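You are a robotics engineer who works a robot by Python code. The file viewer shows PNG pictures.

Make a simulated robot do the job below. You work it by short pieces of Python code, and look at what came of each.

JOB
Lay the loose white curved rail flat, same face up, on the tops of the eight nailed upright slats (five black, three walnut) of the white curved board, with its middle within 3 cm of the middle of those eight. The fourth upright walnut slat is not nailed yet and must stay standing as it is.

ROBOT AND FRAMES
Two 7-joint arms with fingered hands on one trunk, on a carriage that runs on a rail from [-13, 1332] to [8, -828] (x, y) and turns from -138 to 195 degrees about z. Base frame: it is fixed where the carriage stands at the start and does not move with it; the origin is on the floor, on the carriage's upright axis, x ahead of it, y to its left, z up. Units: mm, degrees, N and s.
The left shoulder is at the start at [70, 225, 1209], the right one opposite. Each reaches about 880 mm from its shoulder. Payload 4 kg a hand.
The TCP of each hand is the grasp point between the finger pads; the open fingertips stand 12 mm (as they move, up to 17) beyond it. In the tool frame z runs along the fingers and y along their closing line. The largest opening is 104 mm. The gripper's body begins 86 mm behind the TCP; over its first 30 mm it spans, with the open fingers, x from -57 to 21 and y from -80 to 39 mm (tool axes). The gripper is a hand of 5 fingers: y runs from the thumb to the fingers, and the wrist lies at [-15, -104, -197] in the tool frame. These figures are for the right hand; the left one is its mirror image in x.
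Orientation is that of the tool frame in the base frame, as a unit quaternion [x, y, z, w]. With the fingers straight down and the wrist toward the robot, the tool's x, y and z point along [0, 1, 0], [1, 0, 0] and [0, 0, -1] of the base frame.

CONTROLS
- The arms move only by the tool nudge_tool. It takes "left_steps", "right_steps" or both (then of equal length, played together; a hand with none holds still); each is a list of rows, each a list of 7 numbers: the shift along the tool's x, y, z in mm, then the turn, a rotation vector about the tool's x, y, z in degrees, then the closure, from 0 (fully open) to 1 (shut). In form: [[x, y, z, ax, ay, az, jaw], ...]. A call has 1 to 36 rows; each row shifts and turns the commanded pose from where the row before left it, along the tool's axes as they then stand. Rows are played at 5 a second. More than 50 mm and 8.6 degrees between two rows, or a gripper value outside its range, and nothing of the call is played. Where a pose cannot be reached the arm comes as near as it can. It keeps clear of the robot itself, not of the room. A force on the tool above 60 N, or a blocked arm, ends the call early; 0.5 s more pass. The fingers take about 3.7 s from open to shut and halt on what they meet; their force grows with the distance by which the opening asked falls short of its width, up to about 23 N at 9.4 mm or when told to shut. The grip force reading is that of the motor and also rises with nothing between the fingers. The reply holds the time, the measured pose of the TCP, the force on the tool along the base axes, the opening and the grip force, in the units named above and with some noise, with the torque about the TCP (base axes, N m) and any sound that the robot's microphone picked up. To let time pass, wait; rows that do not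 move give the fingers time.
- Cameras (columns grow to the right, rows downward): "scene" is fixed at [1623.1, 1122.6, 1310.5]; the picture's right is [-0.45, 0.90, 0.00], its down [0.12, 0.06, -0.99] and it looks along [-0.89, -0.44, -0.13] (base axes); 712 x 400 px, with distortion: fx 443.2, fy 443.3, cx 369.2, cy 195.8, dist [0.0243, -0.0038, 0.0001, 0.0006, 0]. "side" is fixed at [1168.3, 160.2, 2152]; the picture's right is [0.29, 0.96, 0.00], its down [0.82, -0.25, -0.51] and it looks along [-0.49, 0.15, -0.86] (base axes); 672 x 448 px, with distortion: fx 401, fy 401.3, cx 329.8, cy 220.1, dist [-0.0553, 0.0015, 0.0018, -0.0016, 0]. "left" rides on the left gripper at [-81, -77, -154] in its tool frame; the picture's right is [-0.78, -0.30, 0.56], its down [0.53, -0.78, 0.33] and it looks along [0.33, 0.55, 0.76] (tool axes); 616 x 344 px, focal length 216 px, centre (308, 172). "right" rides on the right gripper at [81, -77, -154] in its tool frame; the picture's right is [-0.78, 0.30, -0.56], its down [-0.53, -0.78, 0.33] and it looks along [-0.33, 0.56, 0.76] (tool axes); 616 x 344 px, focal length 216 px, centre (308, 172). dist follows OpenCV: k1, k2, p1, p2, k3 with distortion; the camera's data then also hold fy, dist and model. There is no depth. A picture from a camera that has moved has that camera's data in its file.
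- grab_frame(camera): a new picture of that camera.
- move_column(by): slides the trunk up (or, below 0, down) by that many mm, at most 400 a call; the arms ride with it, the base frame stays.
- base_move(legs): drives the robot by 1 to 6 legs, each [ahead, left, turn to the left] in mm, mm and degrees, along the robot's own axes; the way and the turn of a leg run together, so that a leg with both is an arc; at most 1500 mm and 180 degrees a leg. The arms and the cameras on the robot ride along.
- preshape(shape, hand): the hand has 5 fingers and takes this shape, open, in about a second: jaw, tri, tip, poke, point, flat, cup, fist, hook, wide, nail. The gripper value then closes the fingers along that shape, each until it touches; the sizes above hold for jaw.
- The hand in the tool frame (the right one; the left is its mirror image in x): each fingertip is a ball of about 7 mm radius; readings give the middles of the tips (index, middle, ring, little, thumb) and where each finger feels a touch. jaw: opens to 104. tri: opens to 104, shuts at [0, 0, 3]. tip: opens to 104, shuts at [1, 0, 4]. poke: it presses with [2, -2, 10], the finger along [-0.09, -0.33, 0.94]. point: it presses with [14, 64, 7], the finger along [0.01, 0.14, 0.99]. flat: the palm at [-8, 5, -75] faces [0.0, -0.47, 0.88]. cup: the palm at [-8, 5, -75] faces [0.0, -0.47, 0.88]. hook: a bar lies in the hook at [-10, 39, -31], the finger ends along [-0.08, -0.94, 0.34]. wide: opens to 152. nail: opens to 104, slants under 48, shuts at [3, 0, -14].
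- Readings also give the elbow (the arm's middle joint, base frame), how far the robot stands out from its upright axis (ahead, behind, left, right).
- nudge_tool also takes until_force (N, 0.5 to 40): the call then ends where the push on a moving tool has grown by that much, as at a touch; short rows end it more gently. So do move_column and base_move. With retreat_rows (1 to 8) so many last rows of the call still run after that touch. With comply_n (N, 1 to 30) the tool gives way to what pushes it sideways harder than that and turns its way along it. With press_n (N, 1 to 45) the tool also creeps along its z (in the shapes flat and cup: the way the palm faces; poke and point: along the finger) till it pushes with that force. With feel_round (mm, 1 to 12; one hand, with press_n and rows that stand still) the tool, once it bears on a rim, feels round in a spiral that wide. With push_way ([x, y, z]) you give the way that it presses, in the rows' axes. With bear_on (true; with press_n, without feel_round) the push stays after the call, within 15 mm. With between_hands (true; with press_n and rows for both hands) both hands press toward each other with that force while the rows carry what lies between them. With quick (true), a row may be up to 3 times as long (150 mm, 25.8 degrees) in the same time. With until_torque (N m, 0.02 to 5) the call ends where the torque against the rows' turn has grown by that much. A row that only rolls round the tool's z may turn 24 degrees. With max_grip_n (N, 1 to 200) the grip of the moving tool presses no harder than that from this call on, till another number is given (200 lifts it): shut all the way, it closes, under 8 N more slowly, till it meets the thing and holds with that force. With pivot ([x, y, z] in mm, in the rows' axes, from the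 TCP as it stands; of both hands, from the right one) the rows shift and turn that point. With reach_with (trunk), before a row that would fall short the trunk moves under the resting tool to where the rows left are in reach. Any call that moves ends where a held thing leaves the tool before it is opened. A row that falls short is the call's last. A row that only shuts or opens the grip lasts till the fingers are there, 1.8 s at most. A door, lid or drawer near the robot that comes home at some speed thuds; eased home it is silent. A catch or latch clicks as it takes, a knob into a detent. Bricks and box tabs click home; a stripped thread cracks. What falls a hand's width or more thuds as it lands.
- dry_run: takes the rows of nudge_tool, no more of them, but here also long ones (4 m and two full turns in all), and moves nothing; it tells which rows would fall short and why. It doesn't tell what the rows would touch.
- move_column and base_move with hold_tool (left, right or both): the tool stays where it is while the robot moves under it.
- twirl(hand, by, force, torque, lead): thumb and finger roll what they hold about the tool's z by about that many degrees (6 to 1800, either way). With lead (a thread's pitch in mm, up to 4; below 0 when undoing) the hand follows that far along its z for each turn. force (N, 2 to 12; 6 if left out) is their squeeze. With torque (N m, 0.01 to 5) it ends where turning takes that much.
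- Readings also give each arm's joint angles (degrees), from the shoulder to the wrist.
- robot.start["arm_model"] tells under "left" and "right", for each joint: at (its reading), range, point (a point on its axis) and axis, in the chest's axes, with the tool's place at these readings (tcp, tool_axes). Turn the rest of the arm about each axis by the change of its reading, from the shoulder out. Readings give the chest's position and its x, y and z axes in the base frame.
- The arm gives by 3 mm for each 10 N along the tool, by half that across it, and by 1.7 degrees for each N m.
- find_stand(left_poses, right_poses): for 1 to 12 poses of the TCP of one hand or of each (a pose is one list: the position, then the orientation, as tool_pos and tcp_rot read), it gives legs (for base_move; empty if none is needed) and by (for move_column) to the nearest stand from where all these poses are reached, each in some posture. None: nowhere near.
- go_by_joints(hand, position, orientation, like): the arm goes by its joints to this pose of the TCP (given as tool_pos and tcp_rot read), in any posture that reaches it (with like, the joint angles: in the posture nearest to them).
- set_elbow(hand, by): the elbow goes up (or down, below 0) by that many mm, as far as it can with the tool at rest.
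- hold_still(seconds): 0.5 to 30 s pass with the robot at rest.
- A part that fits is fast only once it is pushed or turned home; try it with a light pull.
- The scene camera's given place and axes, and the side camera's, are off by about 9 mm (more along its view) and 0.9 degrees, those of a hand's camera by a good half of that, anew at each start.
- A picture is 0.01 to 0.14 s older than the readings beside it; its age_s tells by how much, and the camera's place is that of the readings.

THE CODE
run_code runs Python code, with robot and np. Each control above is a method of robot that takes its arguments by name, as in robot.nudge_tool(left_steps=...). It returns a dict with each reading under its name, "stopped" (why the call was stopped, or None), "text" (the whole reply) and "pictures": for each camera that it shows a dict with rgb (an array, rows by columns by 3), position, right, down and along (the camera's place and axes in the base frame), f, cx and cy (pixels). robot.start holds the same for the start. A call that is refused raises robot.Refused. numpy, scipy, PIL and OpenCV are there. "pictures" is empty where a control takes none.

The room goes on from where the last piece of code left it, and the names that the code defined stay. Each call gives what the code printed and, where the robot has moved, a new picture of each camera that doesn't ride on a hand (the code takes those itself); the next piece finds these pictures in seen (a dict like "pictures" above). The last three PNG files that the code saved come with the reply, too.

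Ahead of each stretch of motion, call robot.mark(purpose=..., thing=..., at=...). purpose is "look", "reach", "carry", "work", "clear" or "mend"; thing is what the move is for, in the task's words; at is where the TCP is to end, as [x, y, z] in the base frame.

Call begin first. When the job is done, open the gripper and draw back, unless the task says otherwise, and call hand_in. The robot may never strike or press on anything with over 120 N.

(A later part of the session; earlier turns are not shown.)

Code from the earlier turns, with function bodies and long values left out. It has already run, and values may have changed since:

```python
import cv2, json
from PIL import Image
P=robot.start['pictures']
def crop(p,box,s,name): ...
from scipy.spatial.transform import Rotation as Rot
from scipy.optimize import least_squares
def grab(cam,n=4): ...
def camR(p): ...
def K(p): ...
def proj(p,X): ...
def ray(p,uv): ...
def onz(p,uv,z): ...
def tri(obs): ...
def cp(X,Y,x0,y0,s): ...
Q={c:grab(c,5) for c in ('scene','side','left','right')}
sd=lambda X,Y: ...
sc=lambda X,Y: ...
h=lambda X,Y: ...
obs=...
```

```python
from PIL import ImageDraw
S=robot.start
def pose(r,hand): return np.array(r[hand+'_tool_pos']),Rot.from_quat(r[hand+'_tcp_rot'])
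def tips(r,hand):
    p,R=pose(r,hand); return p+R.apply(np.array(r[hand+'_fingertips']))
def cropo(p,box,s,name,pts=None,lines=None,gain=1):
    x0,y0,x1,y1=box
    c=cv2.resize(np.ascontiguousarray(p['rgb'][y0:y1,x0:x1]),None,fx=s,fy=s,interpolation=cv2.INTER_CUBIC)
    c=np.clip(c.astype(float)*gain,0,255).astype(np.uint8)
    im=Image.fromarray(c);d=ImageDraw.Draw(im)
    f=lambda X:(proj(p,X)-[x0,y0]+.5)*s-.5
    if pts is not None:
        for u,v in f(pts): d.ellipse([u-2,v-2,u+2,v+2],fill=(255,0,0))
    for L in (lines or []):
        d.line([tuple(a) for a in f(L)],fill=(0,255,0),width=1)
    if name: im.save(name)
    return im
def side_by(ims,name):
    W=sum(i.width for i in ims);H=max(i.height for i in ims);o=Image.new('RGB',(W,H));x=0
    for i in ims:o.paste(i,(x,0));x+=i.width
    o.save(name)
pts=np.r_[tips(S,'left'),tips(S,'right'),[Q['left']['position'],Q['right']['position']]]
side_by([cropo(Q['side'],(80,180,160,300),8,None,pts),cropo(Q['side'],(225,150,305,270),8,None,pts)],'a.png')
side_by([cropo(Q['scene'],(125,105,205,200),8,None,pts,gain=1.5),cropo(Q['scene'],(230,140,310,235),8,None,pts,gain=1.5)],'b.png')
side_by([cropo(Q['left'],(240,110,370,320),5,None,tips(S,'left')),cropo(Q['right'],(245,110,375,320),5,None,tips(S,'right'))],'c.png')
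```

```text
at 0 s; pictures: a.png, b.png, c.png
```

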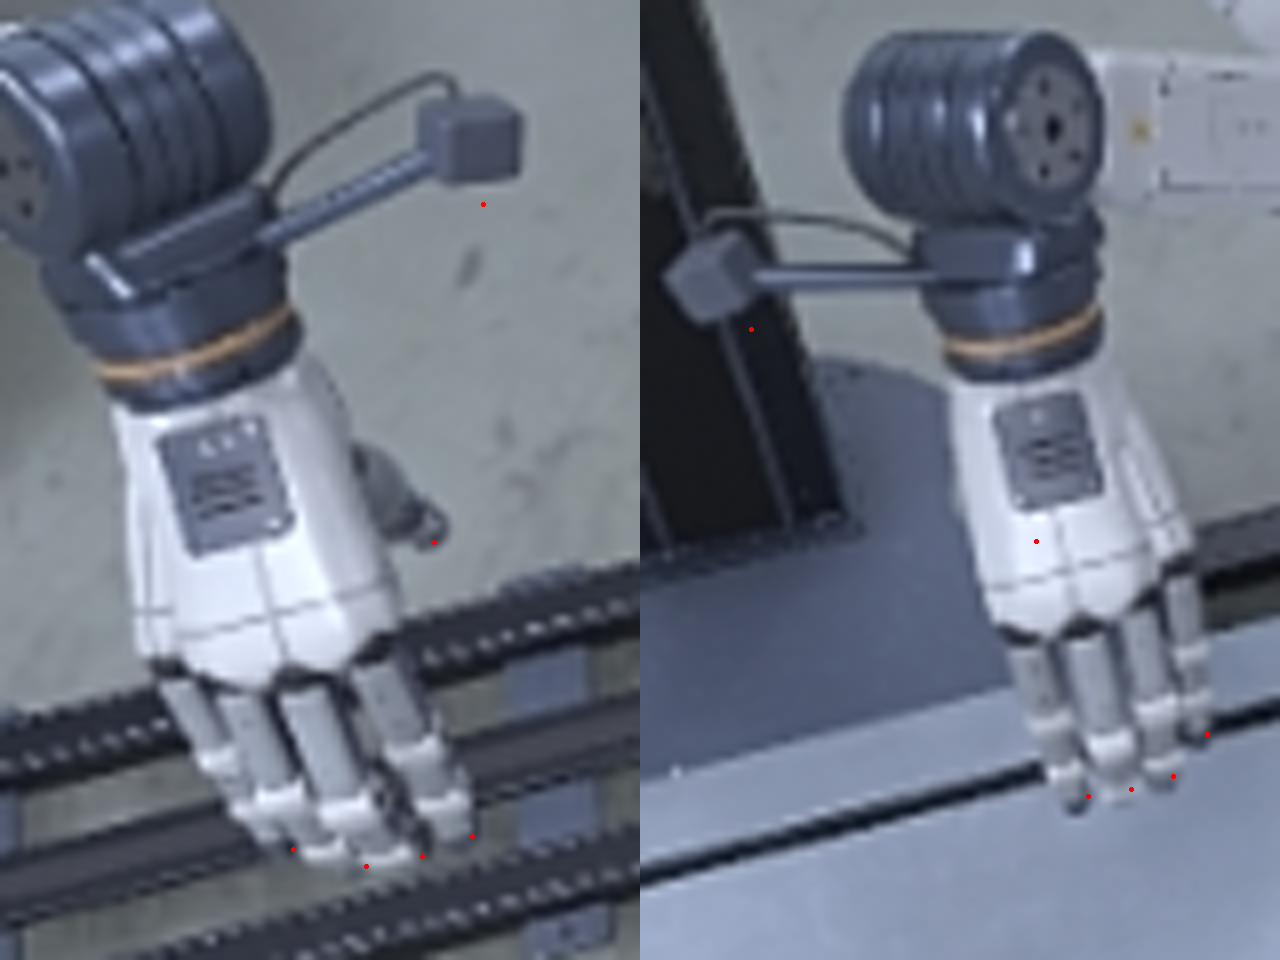

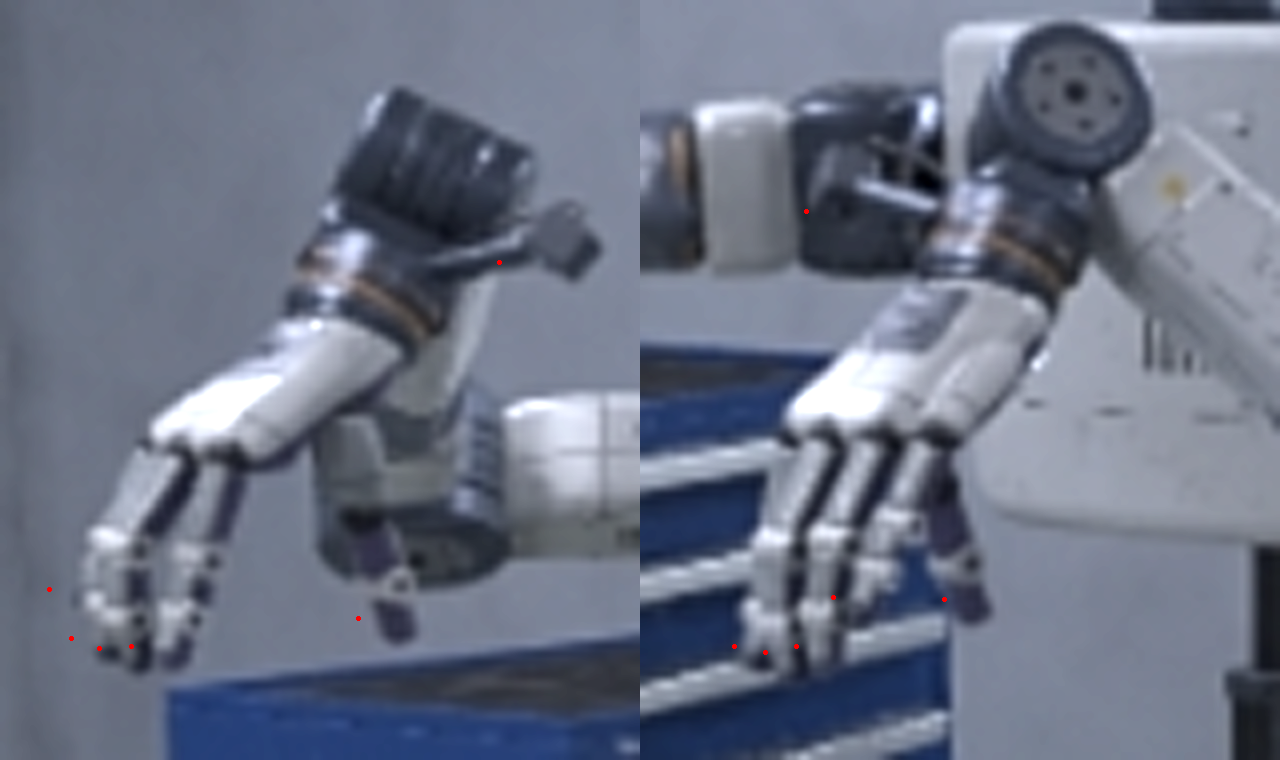

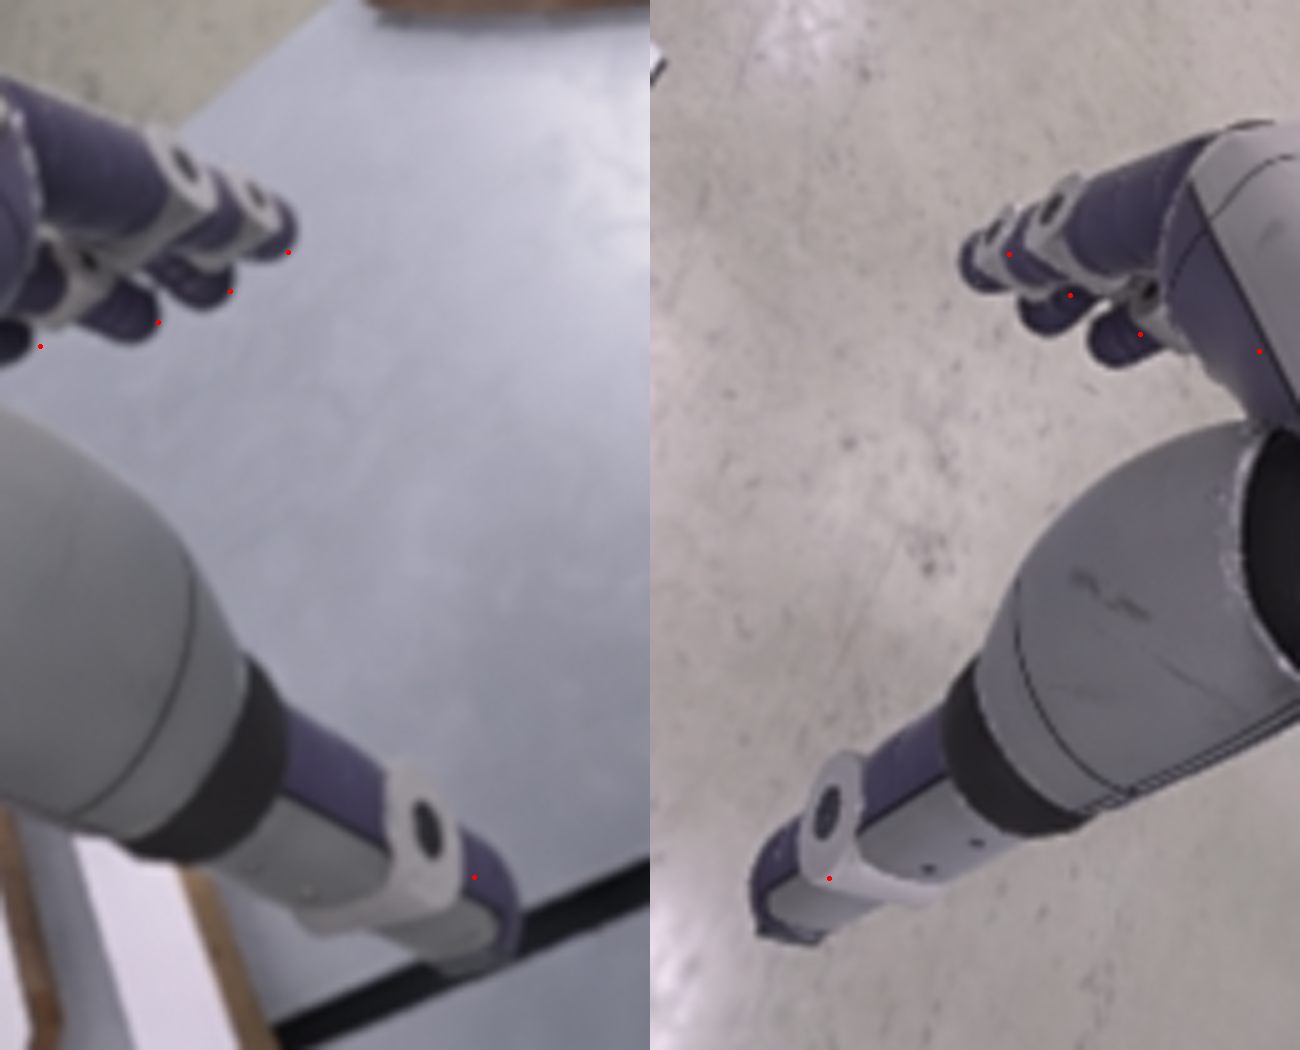

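```python
sdA=lambda X,Y:cp(X,Y,170,180,5); scB=lambda X,Y:cp(X,Y,240,250,5); sdC=lambda X,Y:cp(X,Y,400,90,6)
sdS=lambda X,Y:cp(X,Y,410,90,7); scS=lambda X,Y:cp(X,Y,460,190,6)
views={c:(c,Q[c]) for c in Q}
O=[] # (pointname, view, uv, sigma)
for k,o in obs.items():
    for c,uv in o.items(): O.append((k,c,uv,.5))
def add(k,s=.5,**kw):
    for c,uv in kw.items(): O.append((k,c,uv,s))
add('T2',.8,side=sdA(90,388),scene=sc(970,140),right=h(236,626))
add('B1',.7,side=sdA(927,256),scene=scB(487,156),left=h(492,630))
add('B2',side=sdA(1214,750),scene=scB(151,432))
add('s1',side=sdA(947,521),scene=scB(220,250)); add('s2',side=sdA(996,497),scene=scB(285,255))
add('w1',.7,side=sdA(795,250),scene=scB(390,122),left=h(577,643)); add('w2',.7,side=sdA(843,230),scene=scB(446,127),left=h(542,665))
add('w3',side=sdA(868,383),scene=scB(311,181)); add('w4',side=sdA(917,362),scene=scB(366,186))
add('k1',side=sdC(402,970),scene=scB(885,298)); add('k2',side=sdC(362,628),scene=scB(1186,185)); add('k3',side=sdC(229,630),scene=scB(1057,166))
st=[[(355,175),(381,168),(393,237),(421,230)],[(438,158),(466,153),(474,221),(503,215)],[(524,146),(553,142),(556,208),(585,204)],[(613,140),(645,138),(638,201),(668,198)],[(702,137),(733,137),(724,200),(755,199)],[(793,141),(825,141),(811,204),(843,204)],[(885,149),(917,151),(897,213),(930,214)],[(978,155),(1013,156),(987,216),(1020,216)]]
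ct=[[(289,97),(324,99),(336,90)],[(391,104),(428,106),(443,96)],[(497,113),(535,115),(553,105)],[(601,123),(640,126),(667,117)],[(712,136),(752,139),(785,128)],[(824,150),(866,153),(905,142)],[(941,165),(984,168),(1030,157)],[(1069,178),(1116,181),(1170,173)]]
cb=[[(265,583),(303,587)],[(364,600),(402,603)],[(465,617),(505,621)],[(569,638),(611,642)],[(676,662),(718,668)],[(785,690),(828,697)],[(899,721),(941,729)],[(1016,754),(1061,763)]]
sb=[[(275,530),(298,524)],[(343,512),(368,508)],[(416,500),(441,497)],[(493,493),(519,491)],[(570,491),(596,491)],[(647,494),(673,494)],[(725,501),(751,502)],[(806,513),(832,515)]]
for i in range(8):
    add(f'tOR{i}',side=sdS(*st[i][0]))
    add(f'tIR{i}',side=sdS(*st[i][2]),scene=scS(*ct[i][0])); add(f'tIL{i}',side=sdS(*st[i][3]),scene=scS(*ct[i][1])); add(f'tOL{i}',side=sdS(*st[i][1]),scene=scS(*ct[i][2]))
    add(f'bIR{i}',side=sdS(*sb[i][0]),scene=scS(*cb[i][0])); add(f'bIL{i}',side=sdS(*sb[i][1]),scene=scS(*cb[i][1]))
TL,TR=tips(S,'left'),tips(S,'right')
KN=[] # known pts
for X,uv in zip(TR[[0,1,2,4]],[(176,652),(138,657),(108,645),(398,625)]): KN.append((X,'scene',cp(*uv,125,105,8),.8))
for X,uv in zip(TL,[(120,653),(153,660),(184,654),(226,603),(332,606)]): KN.append((X,'scene',cp(*uv,230,140,8),.8))
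KN.append((TR[4],'side',cp(420,535,80,180,8),1))
for X,uv in zip(TL[[0,2,3]],[(435,798),(518,777),(555,735)]): KN.append((X,'side',cp(*uv,225,150,8),.8))
for X,uv in zip(TL,[(268,232),(203,280),(130,314),(3,337),(468,905)]): KN.append((X,'left',cp(*uv,240,110,5),2))
for X,uv in zip(TR[[0,1,2,4]],[(338,263),(400,305),(467,338),(152,880)]): KN.append((X,'right',cp(*uv,245,110,5),2))
def corr(p,d):
    q=dict(p);R0=camR(p);R=R0@Rot.from_rotvec(np.radians(d[3:])).as_matrix()
    q['position']=p['position']+R0@d[:3];q['right'],q['down'],q['along']=R.T;return q
cams=['scene','side','left','right']
def zgroup(k):
    if k in 'ABCD': return 'rail'
    if k[0]=='T': return 'table'
    if k[0] in 'Bb': return 'board'
    if k[0]=='t': return 'top'
    return None
def BA():
    names=sorted({o[0] for o in O}); idx={n:i for i,n in enumerate(names)}
    X0=[]
    for n in names:
        ob=[(views[o[1]][1],o[2]) for o in O if o[0]==n]
        X0.append(tri(ob)[0] if len(ob)>1 else onz(ob[0][0],ob[0][1],1130)[0])
    X0=np.array(X0)
    def res(x):
        D={c:x[6*i:6*i+6] for i,c in enumerate(cams)};X=x[24:].reshape(-1,3);r=[]
        for v,(c,p) in views.items():
            q=corr(p,D[c]);oo=[o for o in O if o[1]==v];kk=[o for o in KN if o[1]==v]
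            if not oo+kk: continue
            XX=np.array([X[idx[o[0]]] for o in oo]+[o[0] for o in kk])
            r.append(((proj(q,XX)-np.array([o[2] for o in oo+kk]))/np.array([o[3] for o in oo+kk])[:,None]).ravel())
        for c in cams: r.append(D[c]/(np.array([5,5,8,.55,.55,.55])*(1 if c in('scene','side') else .6)))
        for g in('rail','table','board','top'):
            z=X[[idx[n] for n in names if zgroup(n)==g],2];r.append((z-z.mean())/.4)
        for i in range(8):
            for s in('IR','IL'): r.append((X[idx[f't{s}{i}'],:2]-X[idx[f'b{s}{i}'],:2])/2)
        return np.concatenate(r)
    s=least_squares(res,np.r_[np.zeros(24),X0.ravel()],loss='soft_l1',f_scale=1.5)
    C=np.linalg.inv(s.jac.T@s.jac);sg=np.sqrt(np.diag(C))[24:].reshape(-1,3)
    print('rms',np.sqrt(np.mean(s.fun**2)),np.abs(s.fun).max())
    return {c:s.x[6*i:6*i+6] for i,c in enumerate(cams)},dict(zip(names,s.x[24:].reshape(-1,3))),dict(zip(names,sg))
np.set_printoptions(suppress=True,precision=2,linewidth=160)
DC,PT,SG=BA()
print(DC)
for n in PT: print(n,PT[n].round(1),SG[n].round(1))
```

```text
rms 0.40760393973785164 2.308759744491811
{'scene': array([-1.8 , -2.73, -6.27,  0.14, -0.33, -0.35]), 'side': array([ 3.94, -4.03,  2.6 , -0.2 ,  0.02, -0.33]), 'left': array([ 2.25,  2.42, 11.08, -0.1 ,  0.46,  0.75]), 'right': array([ 3.76, -0.44, -3.87,  0.43,  0.13, -0.03])}
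A [ 626.3 -145.9  887.6] [1.1 1.1 1.3]
B [ 675.  -159.7  887.4] [1.2 1.2 1.3]
B1 [516.9 453.6 888.5] [1.6 2.1 1.6]
B2 [907.2 518.6 888.5] [2.2 2.  1.6]
C [868.6 140.7 887.6] [1.5 1.3 1.3]
D [835.4 178.3 887.4] [1.5 1.3 1.3]
T1 [ 860.3 -138.   867.4] [1.6 1.5 1.7]
T2 [ 443.4 -144.2  867.4] [1.7 1.5 1.8]
bIL0 [334.5 927.2 888.6] [3.1 3.2 1.6]
bIL1 [335.3 972.6 888.5] [3.2 3.4 1.6]
bIL2 [ 339.1 1018.3  888.5] [3.3 3.5 1.6]
bIL3 [ 347.3 1063.8  888.6] [3.4 3.6 1.6]
bIL4 [ 359.8 1107.9  888.6] [3.5 3.7 1.6]
bIL5 [ 374.8 1150.9  888.6] [3.6 3.9 1.6]
bIL6 [ 392.8 1192.4  888.6] [3.6 4.  1.6]
bIL7 [ 411.2 1234.2  888.6] [3.8 4.1 1.6]
bIR0 [335.7 910.7 888.6] [3.1 3.2 1.6]
bIR1 [335.3 956.  888.5] [3.2 3.3 1.6]
bIR2 [ 338.4 1001.6  888.5] [3.3 3.4 1.6]
bIR3 [ 345.8 1046.9  888.5] [3.4 3.6 1.6]
bIR4 [ 356.8 1091.6  888.5] [3.5 3.7 1.6]
bIR5 [ 371.3 1134.9  888.5] [3.6 3.8 1.6]
bIR6 [ 388.4 1177.4  888.5] [3.6 3.9 1.6]
bIR7 [ 406.7 1219.1  888.5] [3.8 4.1 1.6]
k1 [720.5 785.8 932.1] [2.7 2.5 1.9]
k2 [498.6 868.8 931. ] [3.2 2.9 2. ]
k3 [472.1 792.3 921.6] [3.1 2.7 2. ]
s1 [711.6 404.6 885.5] [2.1 1.8 2. ]
s2 [704.7 441.8 886.8] [2.2 1.9 2. ]
tIL0 [ 334.7  927.1 1126.1] [3.1 3.2 1.4]
tIL1 [ 335.8  973.1 1126.1] [3.2 3.3 1.4]
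tIL2 [ 339.6 1019.  1126. ] [3.3 3.4 1.4]
tIL3 [ 347.6 1063.2 1126. ] [3.4 3.6 1.4]
tIL4 [ 360.1 1107.7 1126. ] [3.5 3.7 1.4]
tIL5 [ 375.4 1150.7 1126. ] [3.6 3.8 1.4]
tIL6 [ 393.3 1192.2 1126. ] [3.7 3.9 1.4]
tIL7 [ 409.8 1235.8 1126.2] [3.9 4.1 1.5]
tIR0 [ 335.6  911.  1126.1] [3.  3.1 1.4]
tIR1 [ 335.7  956.7 1126. ] [3.2 3.3 1.4]
tIR2 [ 338.7 1002.7 1126. ] [3.3 3.4 1.4]
tIR3 [ 345.8 1047.  1126. ] [3.4 3.5 1.4]
tIR4 [ 356.8 1091.8 1126. ] [3.5 3.7 1.4]
tIR5 [ 371.4 1134.9 1125.9] [3.5 3.8 1.4]
tIR6 [ 388.5 1177.1 1125.9] [3.7 3.9 1.4]
tIR7 [ 405.  1220.2 1126.1] [3.8 4.  1.4]
tOL0 [ 290.8  926.1 1126. ] [3.4 3.3 1.4]
tOL1 [ 292.1  974.8 1126. ] [3.5 3.4 1.4]
tOL2 [ 296.7 1023.5 1126. ] [3.6 3.5 1.4]
tOL3 [ 307.  1072.3 1126. ] [3.7 3.7 1.4]
tOL4 [ 317.8 1119.7 1126. ] [3.8 3.8 1.4]
tOL5 [ 333.4 1165.8 1126. ] [3.9 3.9 1.4]
tOL6 [ 352.4 1210.5 1126. ] [4.  4.1 1.4]
tOL7 [ 369.5 1257.7 1126. ] [4.1 4.2 1.5]
tOR0 [ 291.   911.8 1126. ] [3.5 3.6 1.5]
tOR1 [ 291.3  959.3 1126. ] [3.6 3.8 1.5]
tOR2 [ 295.3 1007.4 1126. ] [3.7 3.9 1.5]
tOR3 [ 303.5 1055.3 1126. ] [3.8 4.1 1.5]
tOR4 [ 313.8 1102.7 1126. ] [3.9 4.3 1.5]
tOR5 [ 328.9 1148.7 1126. ] [3.9 4.4 1.5]
tOR6 [ 346.8 1194.  1126. ] [4.  4.6 1.5]
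tOR7 [ 363.5 1240.8 1126. ] [4.1 4.7 1.5]
w1 [482.7 363.8 887.3] [1.4 1.9 2.1]
w2 [478.  402.1 888.6] [1.5 2.1 2. ]
w3 [599.4 383.8 886.5] [2.2 1.9 2.1]
w4 [595.3 420.4 888.4] [2.4 1.9 2.1]
at 0 s; pictures: none, as the robot has not moved
```

```python
C={c:corr(Q[c],DC[c]) for c in cams}
def ortho(p,z,xr,yr,s=2):
    xs=np.arange(xr[0],xr[1],1/s);ys=np.arange(yr[0],yr[1],1/s)
    XX,YY=np.meshgrid(xs,ys,indexing='ij')
    uv=proj(p,np.c_[XX.ravel(),YY.ravel(),np.full(XX.size,z)]).astype(np.float32).reshape(*XX.shape,2)
    return cv2.remap(p['rgb'],uv[...,0],uv[...,1],cv2.INTER_CUBIC)
def fitc(p):
    A=np.c_[2*p,np.ones(len(p))];s=np.linalg.lstsq(A,(p**2).sum(1),rcond=None)[0];return s[:2],np.sqrt(s[2]+s[:2]@s[:2])
ims=[Image.fromarray(ortho(C[c],887.5,(590,900),(-190,210),1.6)) for c in ('right','side')]
side_by(ims,'a.png')
Image.fromarray(ortho(C['side'],1126,(240,460),(800,1300),2.6)).save('b.png')
SL=np.array([np.mean([PT[f't{s}{i}'] for s in('IR','IL','OR','OL')],0) for i in range(8)])
print(SL,SL.mean(0),fitc(SL[:,:2]),np.linalg.norm(np.diff(SL,axis=0),axis=1),np.linalg.norm(SL[0]-SL[-1]))
e1=(PT['A']+PT['B'])/2;e2=(PT['C']+PT['D'])/2
print(e1,e2,np.linalg.norm(e2-e1),np.degrees(np.arctan2(*(e2-e1)[1::-1])),np.degrees(np.arctan2(*(SL[-1]-SL[0])[1::-1])))
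# edges of rail
u=(e2-e1)/np.linalg.norm(e2-e1);n=np.array([u[1],-u[0],0]);m=(e1+e2)/2
from scipy.ndimage import map_coordinates,gaussian_filter1d
for c in('right','side','left'):
    g=C[c]['rgb'][...,0].astype(float);E1=[];E2=[]
    for t in np.linspace(-175,175,29):
        mid=-33*(1-(t/185)**2);w=np.arange(-45,45,.25)+mid
        X=m+t*u+w[:,None]*n;uv=proj(C[c],X);v=map_coordinates(g,[uv[:,1],uv[:,0]],order=3);dv=gaussian_filter1d(v,4,order=1)
        E1.append(X[np.argmax(dv)]);E2.append(X[np.argmin(dv)])
    E1=np.array(E1);E2=np.array(E2)
    print(c,fitc(E1[:,:2]),fitc(E2[:,:2]),E1[14],E2[14],np.linalg.norm(E1[14]-E2[14]))
```

```text
[[ 313.04  918.99 1126.03]
 [ 313.74  966.   1126.04]
 [ 317.56 1013.14 1126.02]
 [ 325.99 1059.45 1126.01]
 [ 337.14 1105.46 1125.98]
 [ 352.26 1150.03 1125.97]
 [ 370.25 1193.45 1125.97]
 [ 386.92 1238.65 1126.07]] [ 339.61 1080.65 1126.01] (array([1004.95,  921.98]), np.float64(692.4208689821584)) [47.01 47.3  47.07 47.34 47.07 47.   48.17] 328.0804822276043
[ 650.64 -152.79  887.47] [852.   159.52 887.48] 371.5975544869542 57.18855594265904 76.98594969784786
right (array([1238.06, -308.36]), np.float64(632.4640922605598)) (array([1182.47, -268.62]), np.float64(514.2763432288453)) [705.52  32.9  887.48] [748.17   5.4  887.48] 50.74999998511694
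side (array([1231.14, -305.98]), np.float64(625.1369345934149)) (array([1229.66, -306.2 ]), np.float64(573.7146827861344)) [706.36  32.36 887.48] [748.8    4.99 887.48] 50.49999998519012
left (array([1233.16, -306.8 ]), np.float64(626.8914127191013)) (array([811.14, -29.16]), np.float64(144.6557389161657)) [705.94  32.63 887.48] [689.97  42.92 887.48] 18.99999999442799
at 0 s; pictures: a.png, b.png
```

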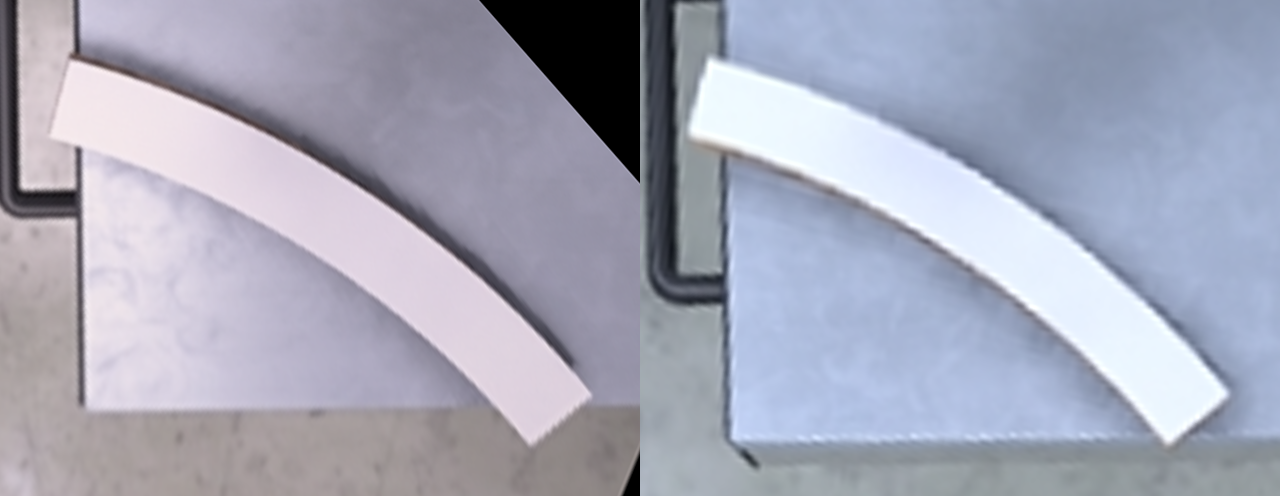

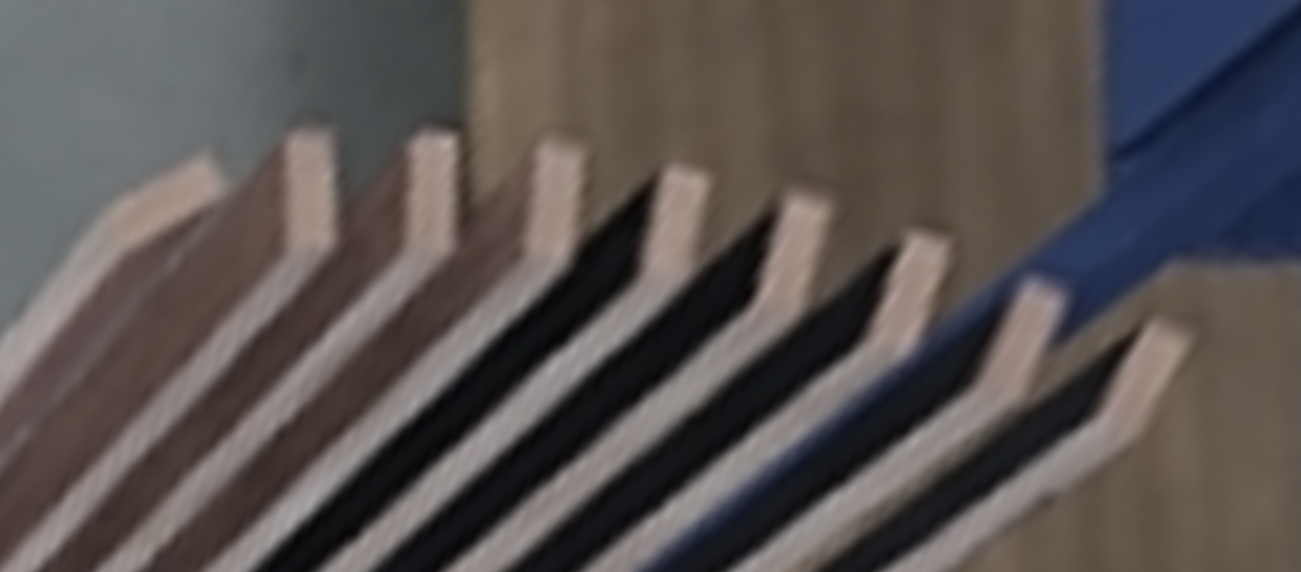

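```python
R0=Rot.from_matrix(np.array([[0,1,0],[1,0,0],[0,0,-1.]]).T)
def Ry(yaw): return Rot.from_euler('z',yaw,degrees=True)*R0
def to_rows(p0,Rs,poses):
    rows=[];p=p0;R=Rs
    for q,Rq,j in poses:
        rows.append([float(a) for a in (*R.inv().apply(q-p),*np.degrees((R.inv()*Rq).as_rotvec()),j)]);p=q;R=Rq
    return rows
def ease(n):
    t=np.arange(1,n+1)/n; return .5-.5*np.cos(np.pi*t)
def bez(ctrl,s):
    ctrl=[np.array(c,float) for c in ctrl]
    def ev(t):
        c=ctrl
        while len(c)>1: c=[(1-t)*a+t*b for a,b in zip(c,c[1:])]
        return c[0]
    T=np.linspace(0,1,300);X=np.array([ev(t) for t in T]);L=np.r_[0,np.cumsum(np.linalg.norm(np.diff(X,axis=0),axis=1))]
    return [ev(np.interp(a*L[-1],L,T)) for a in s]
def path(ctrl,Ra,Rb,ja,jb,n):
    s=ease(n);rv=(Ra.inv()*Rb).as_rotvec()
    return to_rows(np.array(ctrl[0],float),Ra,[(q,Ra*Rot.from_rotvec(rv*a),ja+(jb-ja)*a) for q,a in zip(bez(ctrl,s),s)])
railmid=np.array([727.2,18.9,887.5]);yaw_g=57.2-90
Rg=Ry(yaw_g);G=railmid-Rg.apply([4,0,0]);G[2]=887
pre=G+[0,0,50]
p,R=pose(S,'left')
rows1=path([p,pre+[-30,25,110],pre],R,Rg,0,.25,11)
print(np.array(rows1))
print(robot.dry_run(left_steps=rows1+[[0,0,25,0,0,0,.25]]*2)['text'])
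AM=S['arm_model']['left']
def fk(q):
    T=np.eye(4);pts=[]
    for i in range(7):
        a=np.array(AM['axis'][i]);pt=np.array(AM['point'][i]);pts.append(T[:3,:3]@pt+T[:3,3])
        Rm=Rot.from_rotvec(a*np.radians(q[i]-AM['at'][i])).as_matrix();M=np.eye(4);M[:3,:3]=Rm;M[:3,3]=pt-Rm@pt;T=T@M
    return T[:3,:3]@np.array(AM['tcp'])+T[:3,3],Rot.from_matrix(T[:3,:3]@np.array(AM['tool_axes']).T),np.array(pts)
rg=np.array(AM['range'])
def ik(p,R,q0):
    def r(q):
        a,b,_=fk(q);return np.r_[a-p,300*(b.inv()*R).as_rotvec(),.02*(q-q0)]
    s=least_squares(r,np.clip(q0,rg[:,0]+1,rg[:,1]-1),bounds=(rg[:,0],rg[:,1]));return s.x,np.abs(s.fun[:6]).max()
Pl=np.array([333,1086,1146.]);Rp=Ry(-14)
print(robot.find_stand(left_poses=[[*Pl,*Rp.as_quat()],[*(Pl+[0,0,70]),*Rp.as_quat()]])['text'])
qg,e=ik(G-[0,0,1209],Rg,np.array(AM['at']));print(qg,e,fk(qg)[2][3])
for by,hd,up in[(500,0,230),(600,0,230),(700,0,230),(500,30,230),(600,30,230),(600,45,230),(700,45,230),(600,45,150)]:
    H=Rot.from_euler('z',hd,degrees=True);c=np.array([-6,by,1209+up])
    pa=G-[0,0,1209];pb=H.inv().apply(Pl-c);Rb=H.inv()*Rp;q=qg;rv=(Rg.inv()*Rb).as_rotvec()
    for a in np.linspace(0,1,12): q,e=ik(pa+(pb-pa)*a,Rg*Rot.from_rotvec(rv*a),q)
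    print(by,hd,up,pb.round(),q.round(),round(e,1),(H.apply(fk(q)[2][3])+c).round())
```

```text
[[ -3.95   4.39   0.45   0.     0.     0.66   0.01]
 [-11.36  12.93   1.58   0.     0.     1.94   0.02]
 [-17.13  20.91   3.36   0.     0.     3.06   0.04]
 [-20.36  27.78   6.16   0.     0.     3.93   0.07]
 [-20.57  32.62  10.2    0.     0.     4.48   0.11]
 [-17.93  34.21  15.34   0.     0.     4.67   0.14]
 [-13.22  31.41  20.66   0.     0.     4.48   0.18]
 [ -7.91  24.22  23.88   0.     0.     3.93   0.21]
 [ -3.69  15.06  22.34   0.     0.     3.06   0.23]
 [ -1.31   7.32  15.59   0.     0.     1.94   0.24]
 [ -0.28   2.08   5.54   0.     0.     0.66   0.25]]
every row is in reach
left fingertips at the last pose, as now bent (base frame): [[771.0, -22.0, 884.0], [781.0, -8.0, 883.0], [791.0, 6.0, 887.0], [796.0, 20.0, 906.0], [675.0, 47.0, 885.0]]
legs: [[-4.5, 450.0, 0.0]]
by: 0.0
[ 58.97   5.25 -45.13  54.51  41.1  -62.62  -0.95] 0.01826763553992805 [ 368.5   242.   -163.15]
500 0 230 [ 339.  586. -293.] [-37.  50.  55. 102.  82. -75. -35.] 0.0 [ -49.  997. 1268.]
600 0 230 [ 339.  486. -293.] [-40.  46.  51. 121.  74. -72. -19.] 0.0 [ -71. 1081. 1260.]
700 0 230 [ 339.  386. -293.] [-42.  48.  41. 137.  62. -68.   1.] 0.0 [ -70. 1187. 1267.]
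500 30 230 [ 587.  338. -293.] [ 36.  51. -25.  88.  76. -72. -30.] 0.0 [ -61. 1027. 1272.]
600 30 230 [ 537.  251. -293.] [ 31.  51. -28. 106.  68. -71. -12.] 0.0 [ -74. 1119. 1259.]
600 45 230 [ 583.  104. -293.] [ 46.  29. -40.  93.  63. -76. -19.] 0.0 [ -64. 1080. 1239.]
700 45 230 [ 513.   33. -293.] [ 42.  26. -45. 107.  54. -78.  -4.] 0.0 [ -58. 1162. 1218.]
600 45 150 [ 583.  104. -213.] [ 53.  29. -37.  96.  66. -85. -15.] 0.0 [ -44. 1095. 1189.]
at 0 s; pictures: scene, side
```

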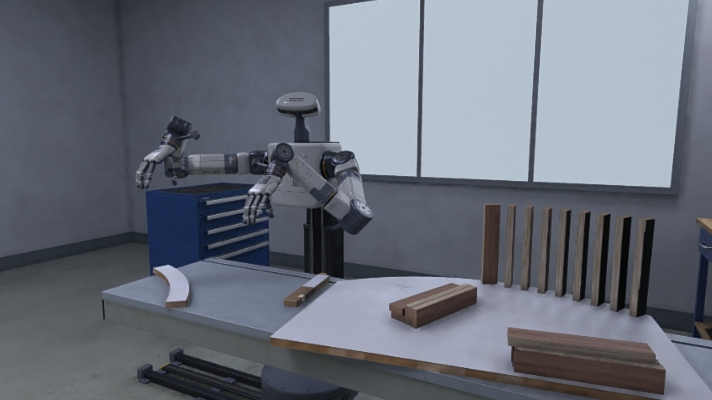

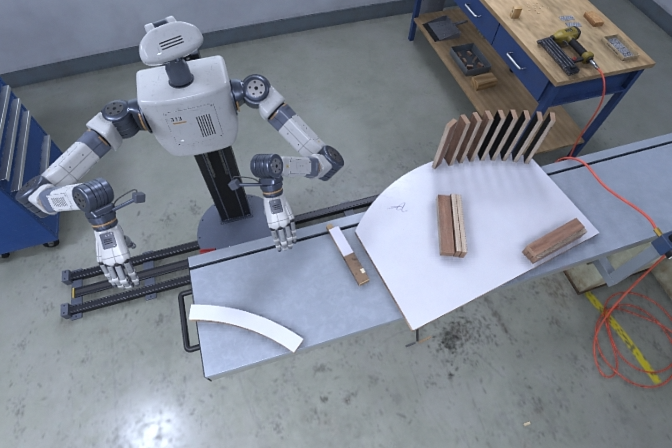

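```python
robot.mark(purpose="reach",thing="loose white curved rail",at=[float(a) for a in G])
r=robot.nudge_tool(left_steps=rows1);print(r['text'])
r1=r
V1={c:grab(c,4) for c in cams}
cen=np.array([1230.6,-306.1]);a0=np.arctan2(*(railmid[:2]-cen)[::-1])
def outline(mid,yaw,z,Rr=599.5,hw=25.2,ha=18.05):
    d=np.array([np.cos(np.radians(yaw)),np.sin(np.radians(yaw))]);c=np.array(mid[:2])+Rr*d
    a=np.radians(yaw+180+np.linspace(-ha,ha,25));e=np.c_[np.cos(a),np.sin(a)]
    L=np.r_[c+(Rr+hw)*e,(c+(Rr-hw)*e)[::-1]];L=np.r_[L,L[:1]];return np.c_[L,np.full(len(L),z)]
OL=[outline(railmid,yaw_g,887.5),outline(railmid,yaw_g,867.5)]
cropo(corr(V1['left'],DC['left']),(0,0,616,344),2,'a.png',tips(r,'left'),OL)
cropo(corr(V1['scene'],DC['scene']),(120,200,260,320),8,'b.png',tips(r,'left'),OL,gain=1.4)
cropo(corr(V1['right'],DC['right']),(0,0,300,240),4,'c.png',tips(r,'left'),OL)
```

```text
t: 2.8
left_tool_pos: [722.8, 13.3, 937.9]
left_tcp_rot: [0.878, 0.479, -0.002, 0.0]
left_contact_force: [0.1, 0.3, -0.4]
left_torque: [-0.02, -0.03, 0.01]
left_opening: 80.4
left_grasp_force: 0.0
left_shape: jaw
left_fingertips: [[-6.1, 45.8, 3.5], [10.4, 45.6, 4.0], [26.8, 46.7, 0.2], [43.0, 46.8, -14.1], [0.1, -44.9, 4.0]]
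left_joint angles: [64.3, 7.9, -49.8, 58.2, 46.4, -66.4, 3.4]
left_elbow: [381.7, 256.7, 1072.8]
right_tool_pos: [582.9, -223.7, 1155.0]
right_tcp_rot: [0.707, 0.708, -0.001, 0.0]
right_contact_force: [0.1, 0.4, 0.4]
right_torque: [0.01, 0.02, -0.01]
right_opening: 103.8
right_grasp_force: 0.2
right_shape: jaw
right_fingertips: [[6.6, 57.3, 3.2], [-10.8, 59.3, 4.7], [-28.1, 59.0, 1.3], [-43.3, 56.8, -18.8], [-0.1, -59.1, 2.2]]
right_joint angles: [85.7, 47.9, -58.7, 105.1, -115.8, 95.0, -131.5]
right_elbow: [310.5, -465.3, 1200.6]
left joints allow a turn about the tool's z of: [40.0, -90.0]
trunk travel left (down, up): [-704.0, 236.0]
robot x, y, heading: [-0.4, -4.0, 0.0]
stands out: [799.0, 228.0, 1553.0, 1049.0]
chest position: [0.7, 0.3, 1209.4]
chest axes: [[1.0, 0.0, 0.0], [0.0, 1.0, 0.0], [0.0, 0.0, 1.0]]
at 3 s; pictures: scene, side, a.png, b.png, c.png
```

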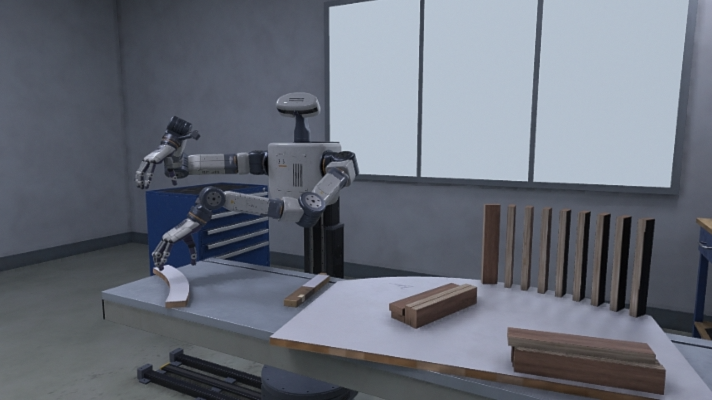

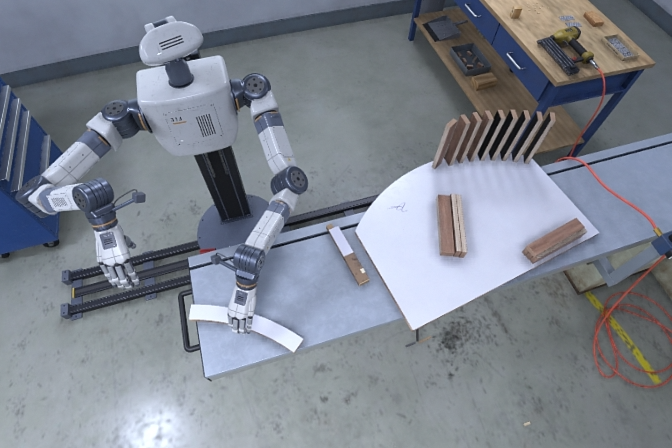

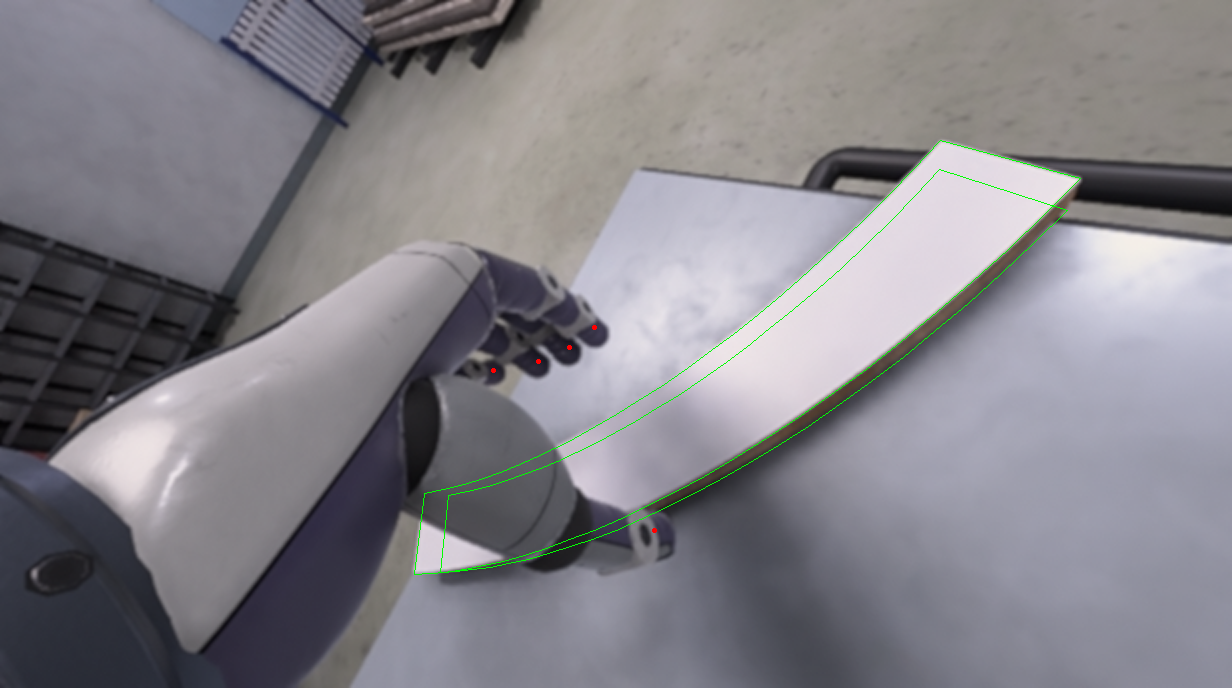

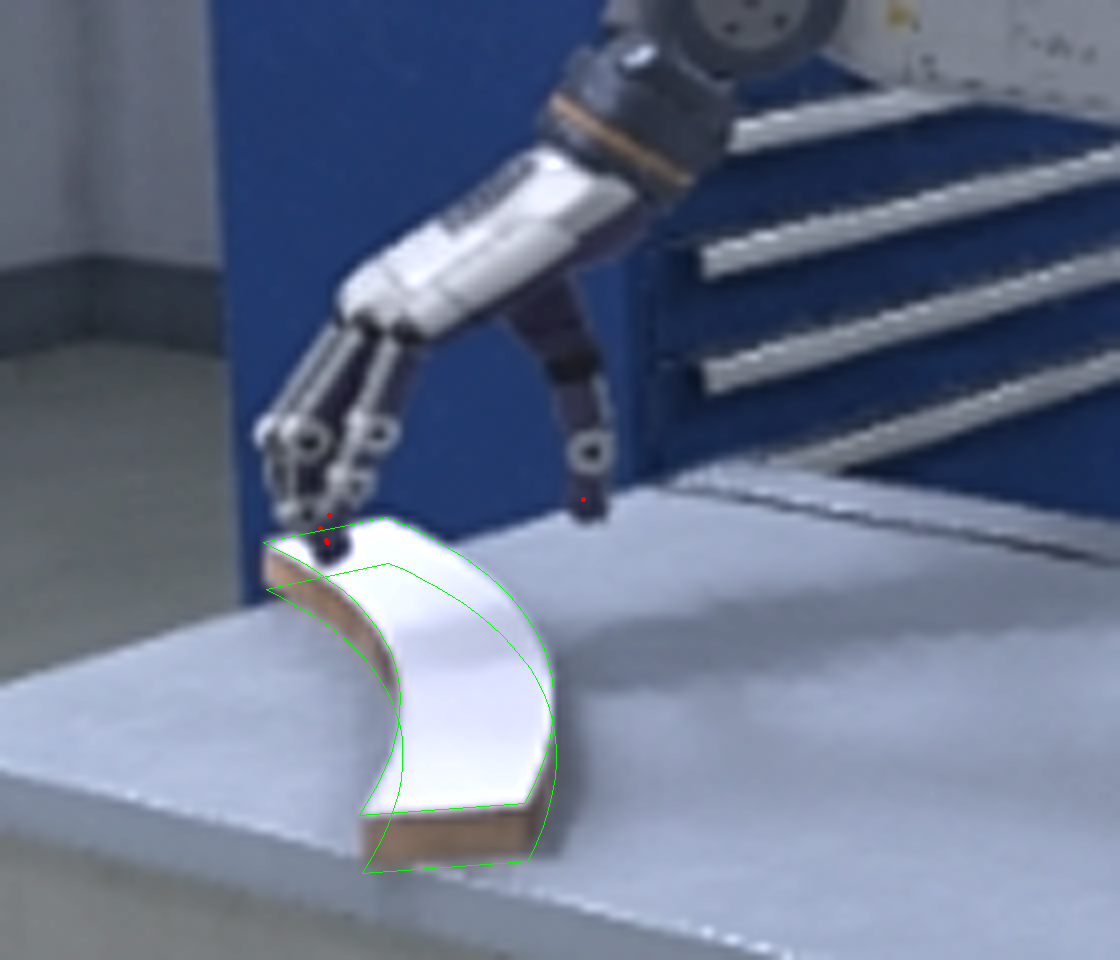

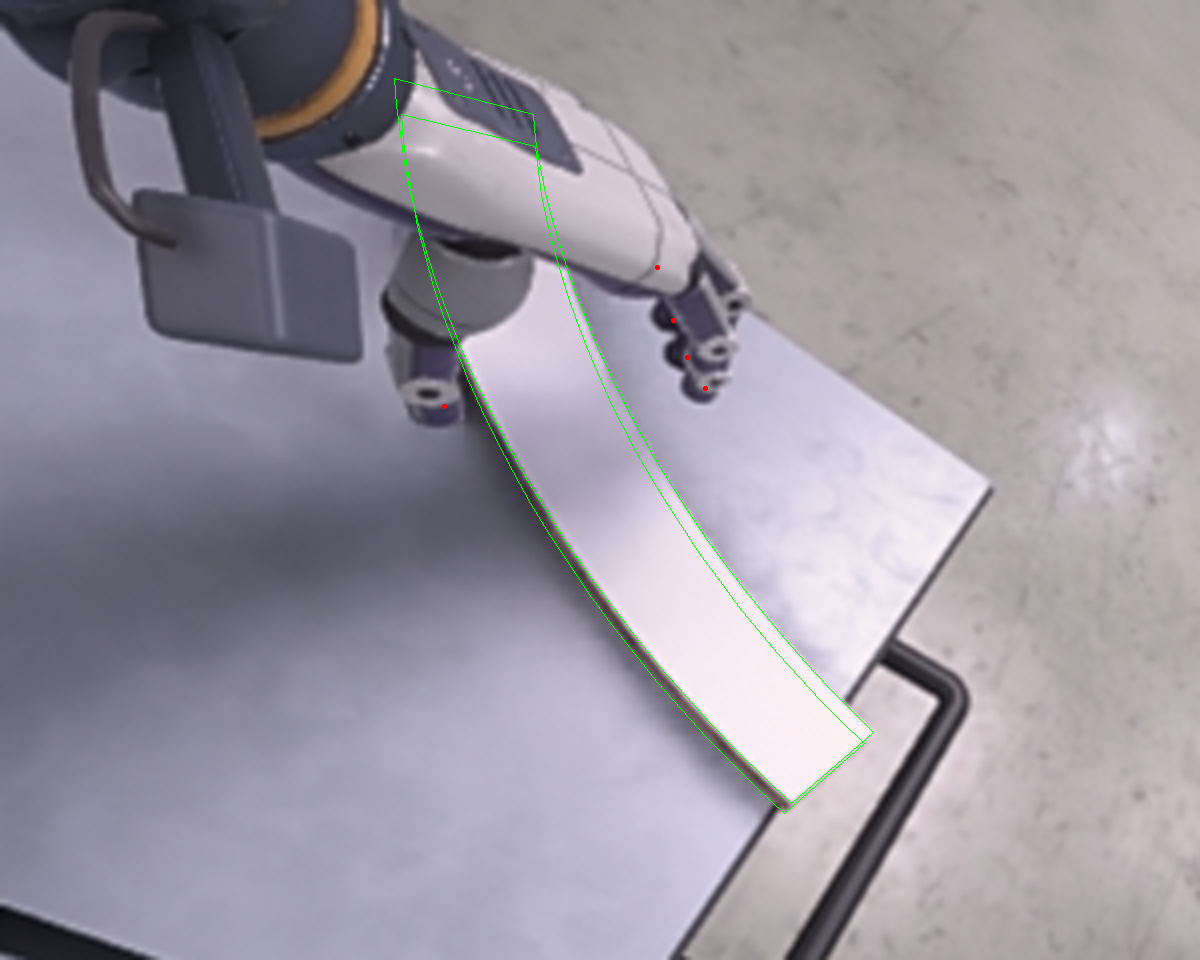

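```python
p,R=pose(r,'left');G[2]=882.5
robot.mark(purpose="reach",thing="loose white curved rail",at=[float(a) for a in G])
rows=path([p,G],Rg,Rg,.25,.3,6)
r=robot.nudge_tool(left_steps=rows,until_force=5)
def show(r):
    print('\n'.join(l for l in r['text'].split('\n') if not l.startswith(('right_','chest axes','stands'))));print('stopped',r['stopped']);print()
show(r)
if r['stopped'] is None:
    r=robot.nudge_tool(left_steps=[[0,0,0,0,0,0,.65],[0,0,0,0,0,0,.65],[0,0,0,0,0,0,.65]]);show(r)
V2={c:grab(c,3) for c in cams}
cropo(corr(V2['left'],DC['left']),(0,0,616,344),2,'a.png',tips(r,'left'),OL)
cropo(corr(V2['scene'],DC['scene']),(120,200,260,320),8,'b.png',tips(r,'left'),OL,gain=1.4)
cropo(corr(V2['right'],DC['right']),(0,0,300,240),4,'c.png',tips(r,'left'),OL)
```

```text
t: 5.4
left_tool_pos: [726.3, 17.3, 882.1]
left_tcp_rot: [0.878, 0.479, -0.002, 0.0]
left_contact_force: [0.6, -0.3, 1.2]
left_torque: [-0.02, -0.05, 0.01]
left_opening: 75.5
left_grasp_force: 0.1
left_shape: jaw
left_fingertips: [[-6.0, 44.0, 3.8], [11.3, 43.4, 3.9], [27.5, 45.3, -0.2], [42.4, 42.1, -11.9], [-0.1, -45.3, 3.2]]
left_touch: [-, [9.2, 44.3, 12.2], -, -, -]
left_joint angles: [60.7, 6.6, -50.2, 53.3, 45.3, -60.0, 0.5]
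left_elbow: [374.3, 250.2, 1052.4]
left joints allow a turn about the tool's z of: [30.0, -80.0]
trunk travel left (down, up): [-704.0, 236.0]
robot x, y, heading: [-0.4, -4.0, 0.0]
chest position: [0.5, 0.4, 1209.5]
stopped None

t: 7.4
left_tool_pos: [726.2, 17.2, 882.1]
left_tcp_rot: [0.878, 0.48, -0.001, 0.002]
left_contact_force: [0.2, -0.6, -0.4]
left_mean force: [0.26, -0.28, 1.33]
left_torque: [-0.02, -0.06, 0.03]
left_opening: 41.4
left_grasp_force: 12.5
left_shape: jaw
left_fingertips: [[-6.0, 27.9, 4.0], [11.5, 27.6, 3.8], [28.2, 29.4, -0.4], [43.0, 24.6, -12.3], [-1.1, -32.1, 3.2]]
left_touch: [[-6.8, 24.7, 5.3], [11.2, 23.0, 4.8], [28.7, 24.2, 0.2], -, [0.4, -27.3, 3.3]]
left_joint angles: [60.7, 6.7, -50.2, 53.4, 45.2, -59.9, 0.5]
left_elbow: [374.3, 250.2, 1052.4]
left joints allow a turn about the tool's z of: [30.0, -80.0]
trunk travel left (down, up): [-704.0, 236.0]
robot x, y, heading: [-0.4, -4.0, 0.0]
chest position: [0.5, 0.3, 1209.4]
stopped None
at 7 s; pictures: scene, side, a.png, b.png, c.png
```

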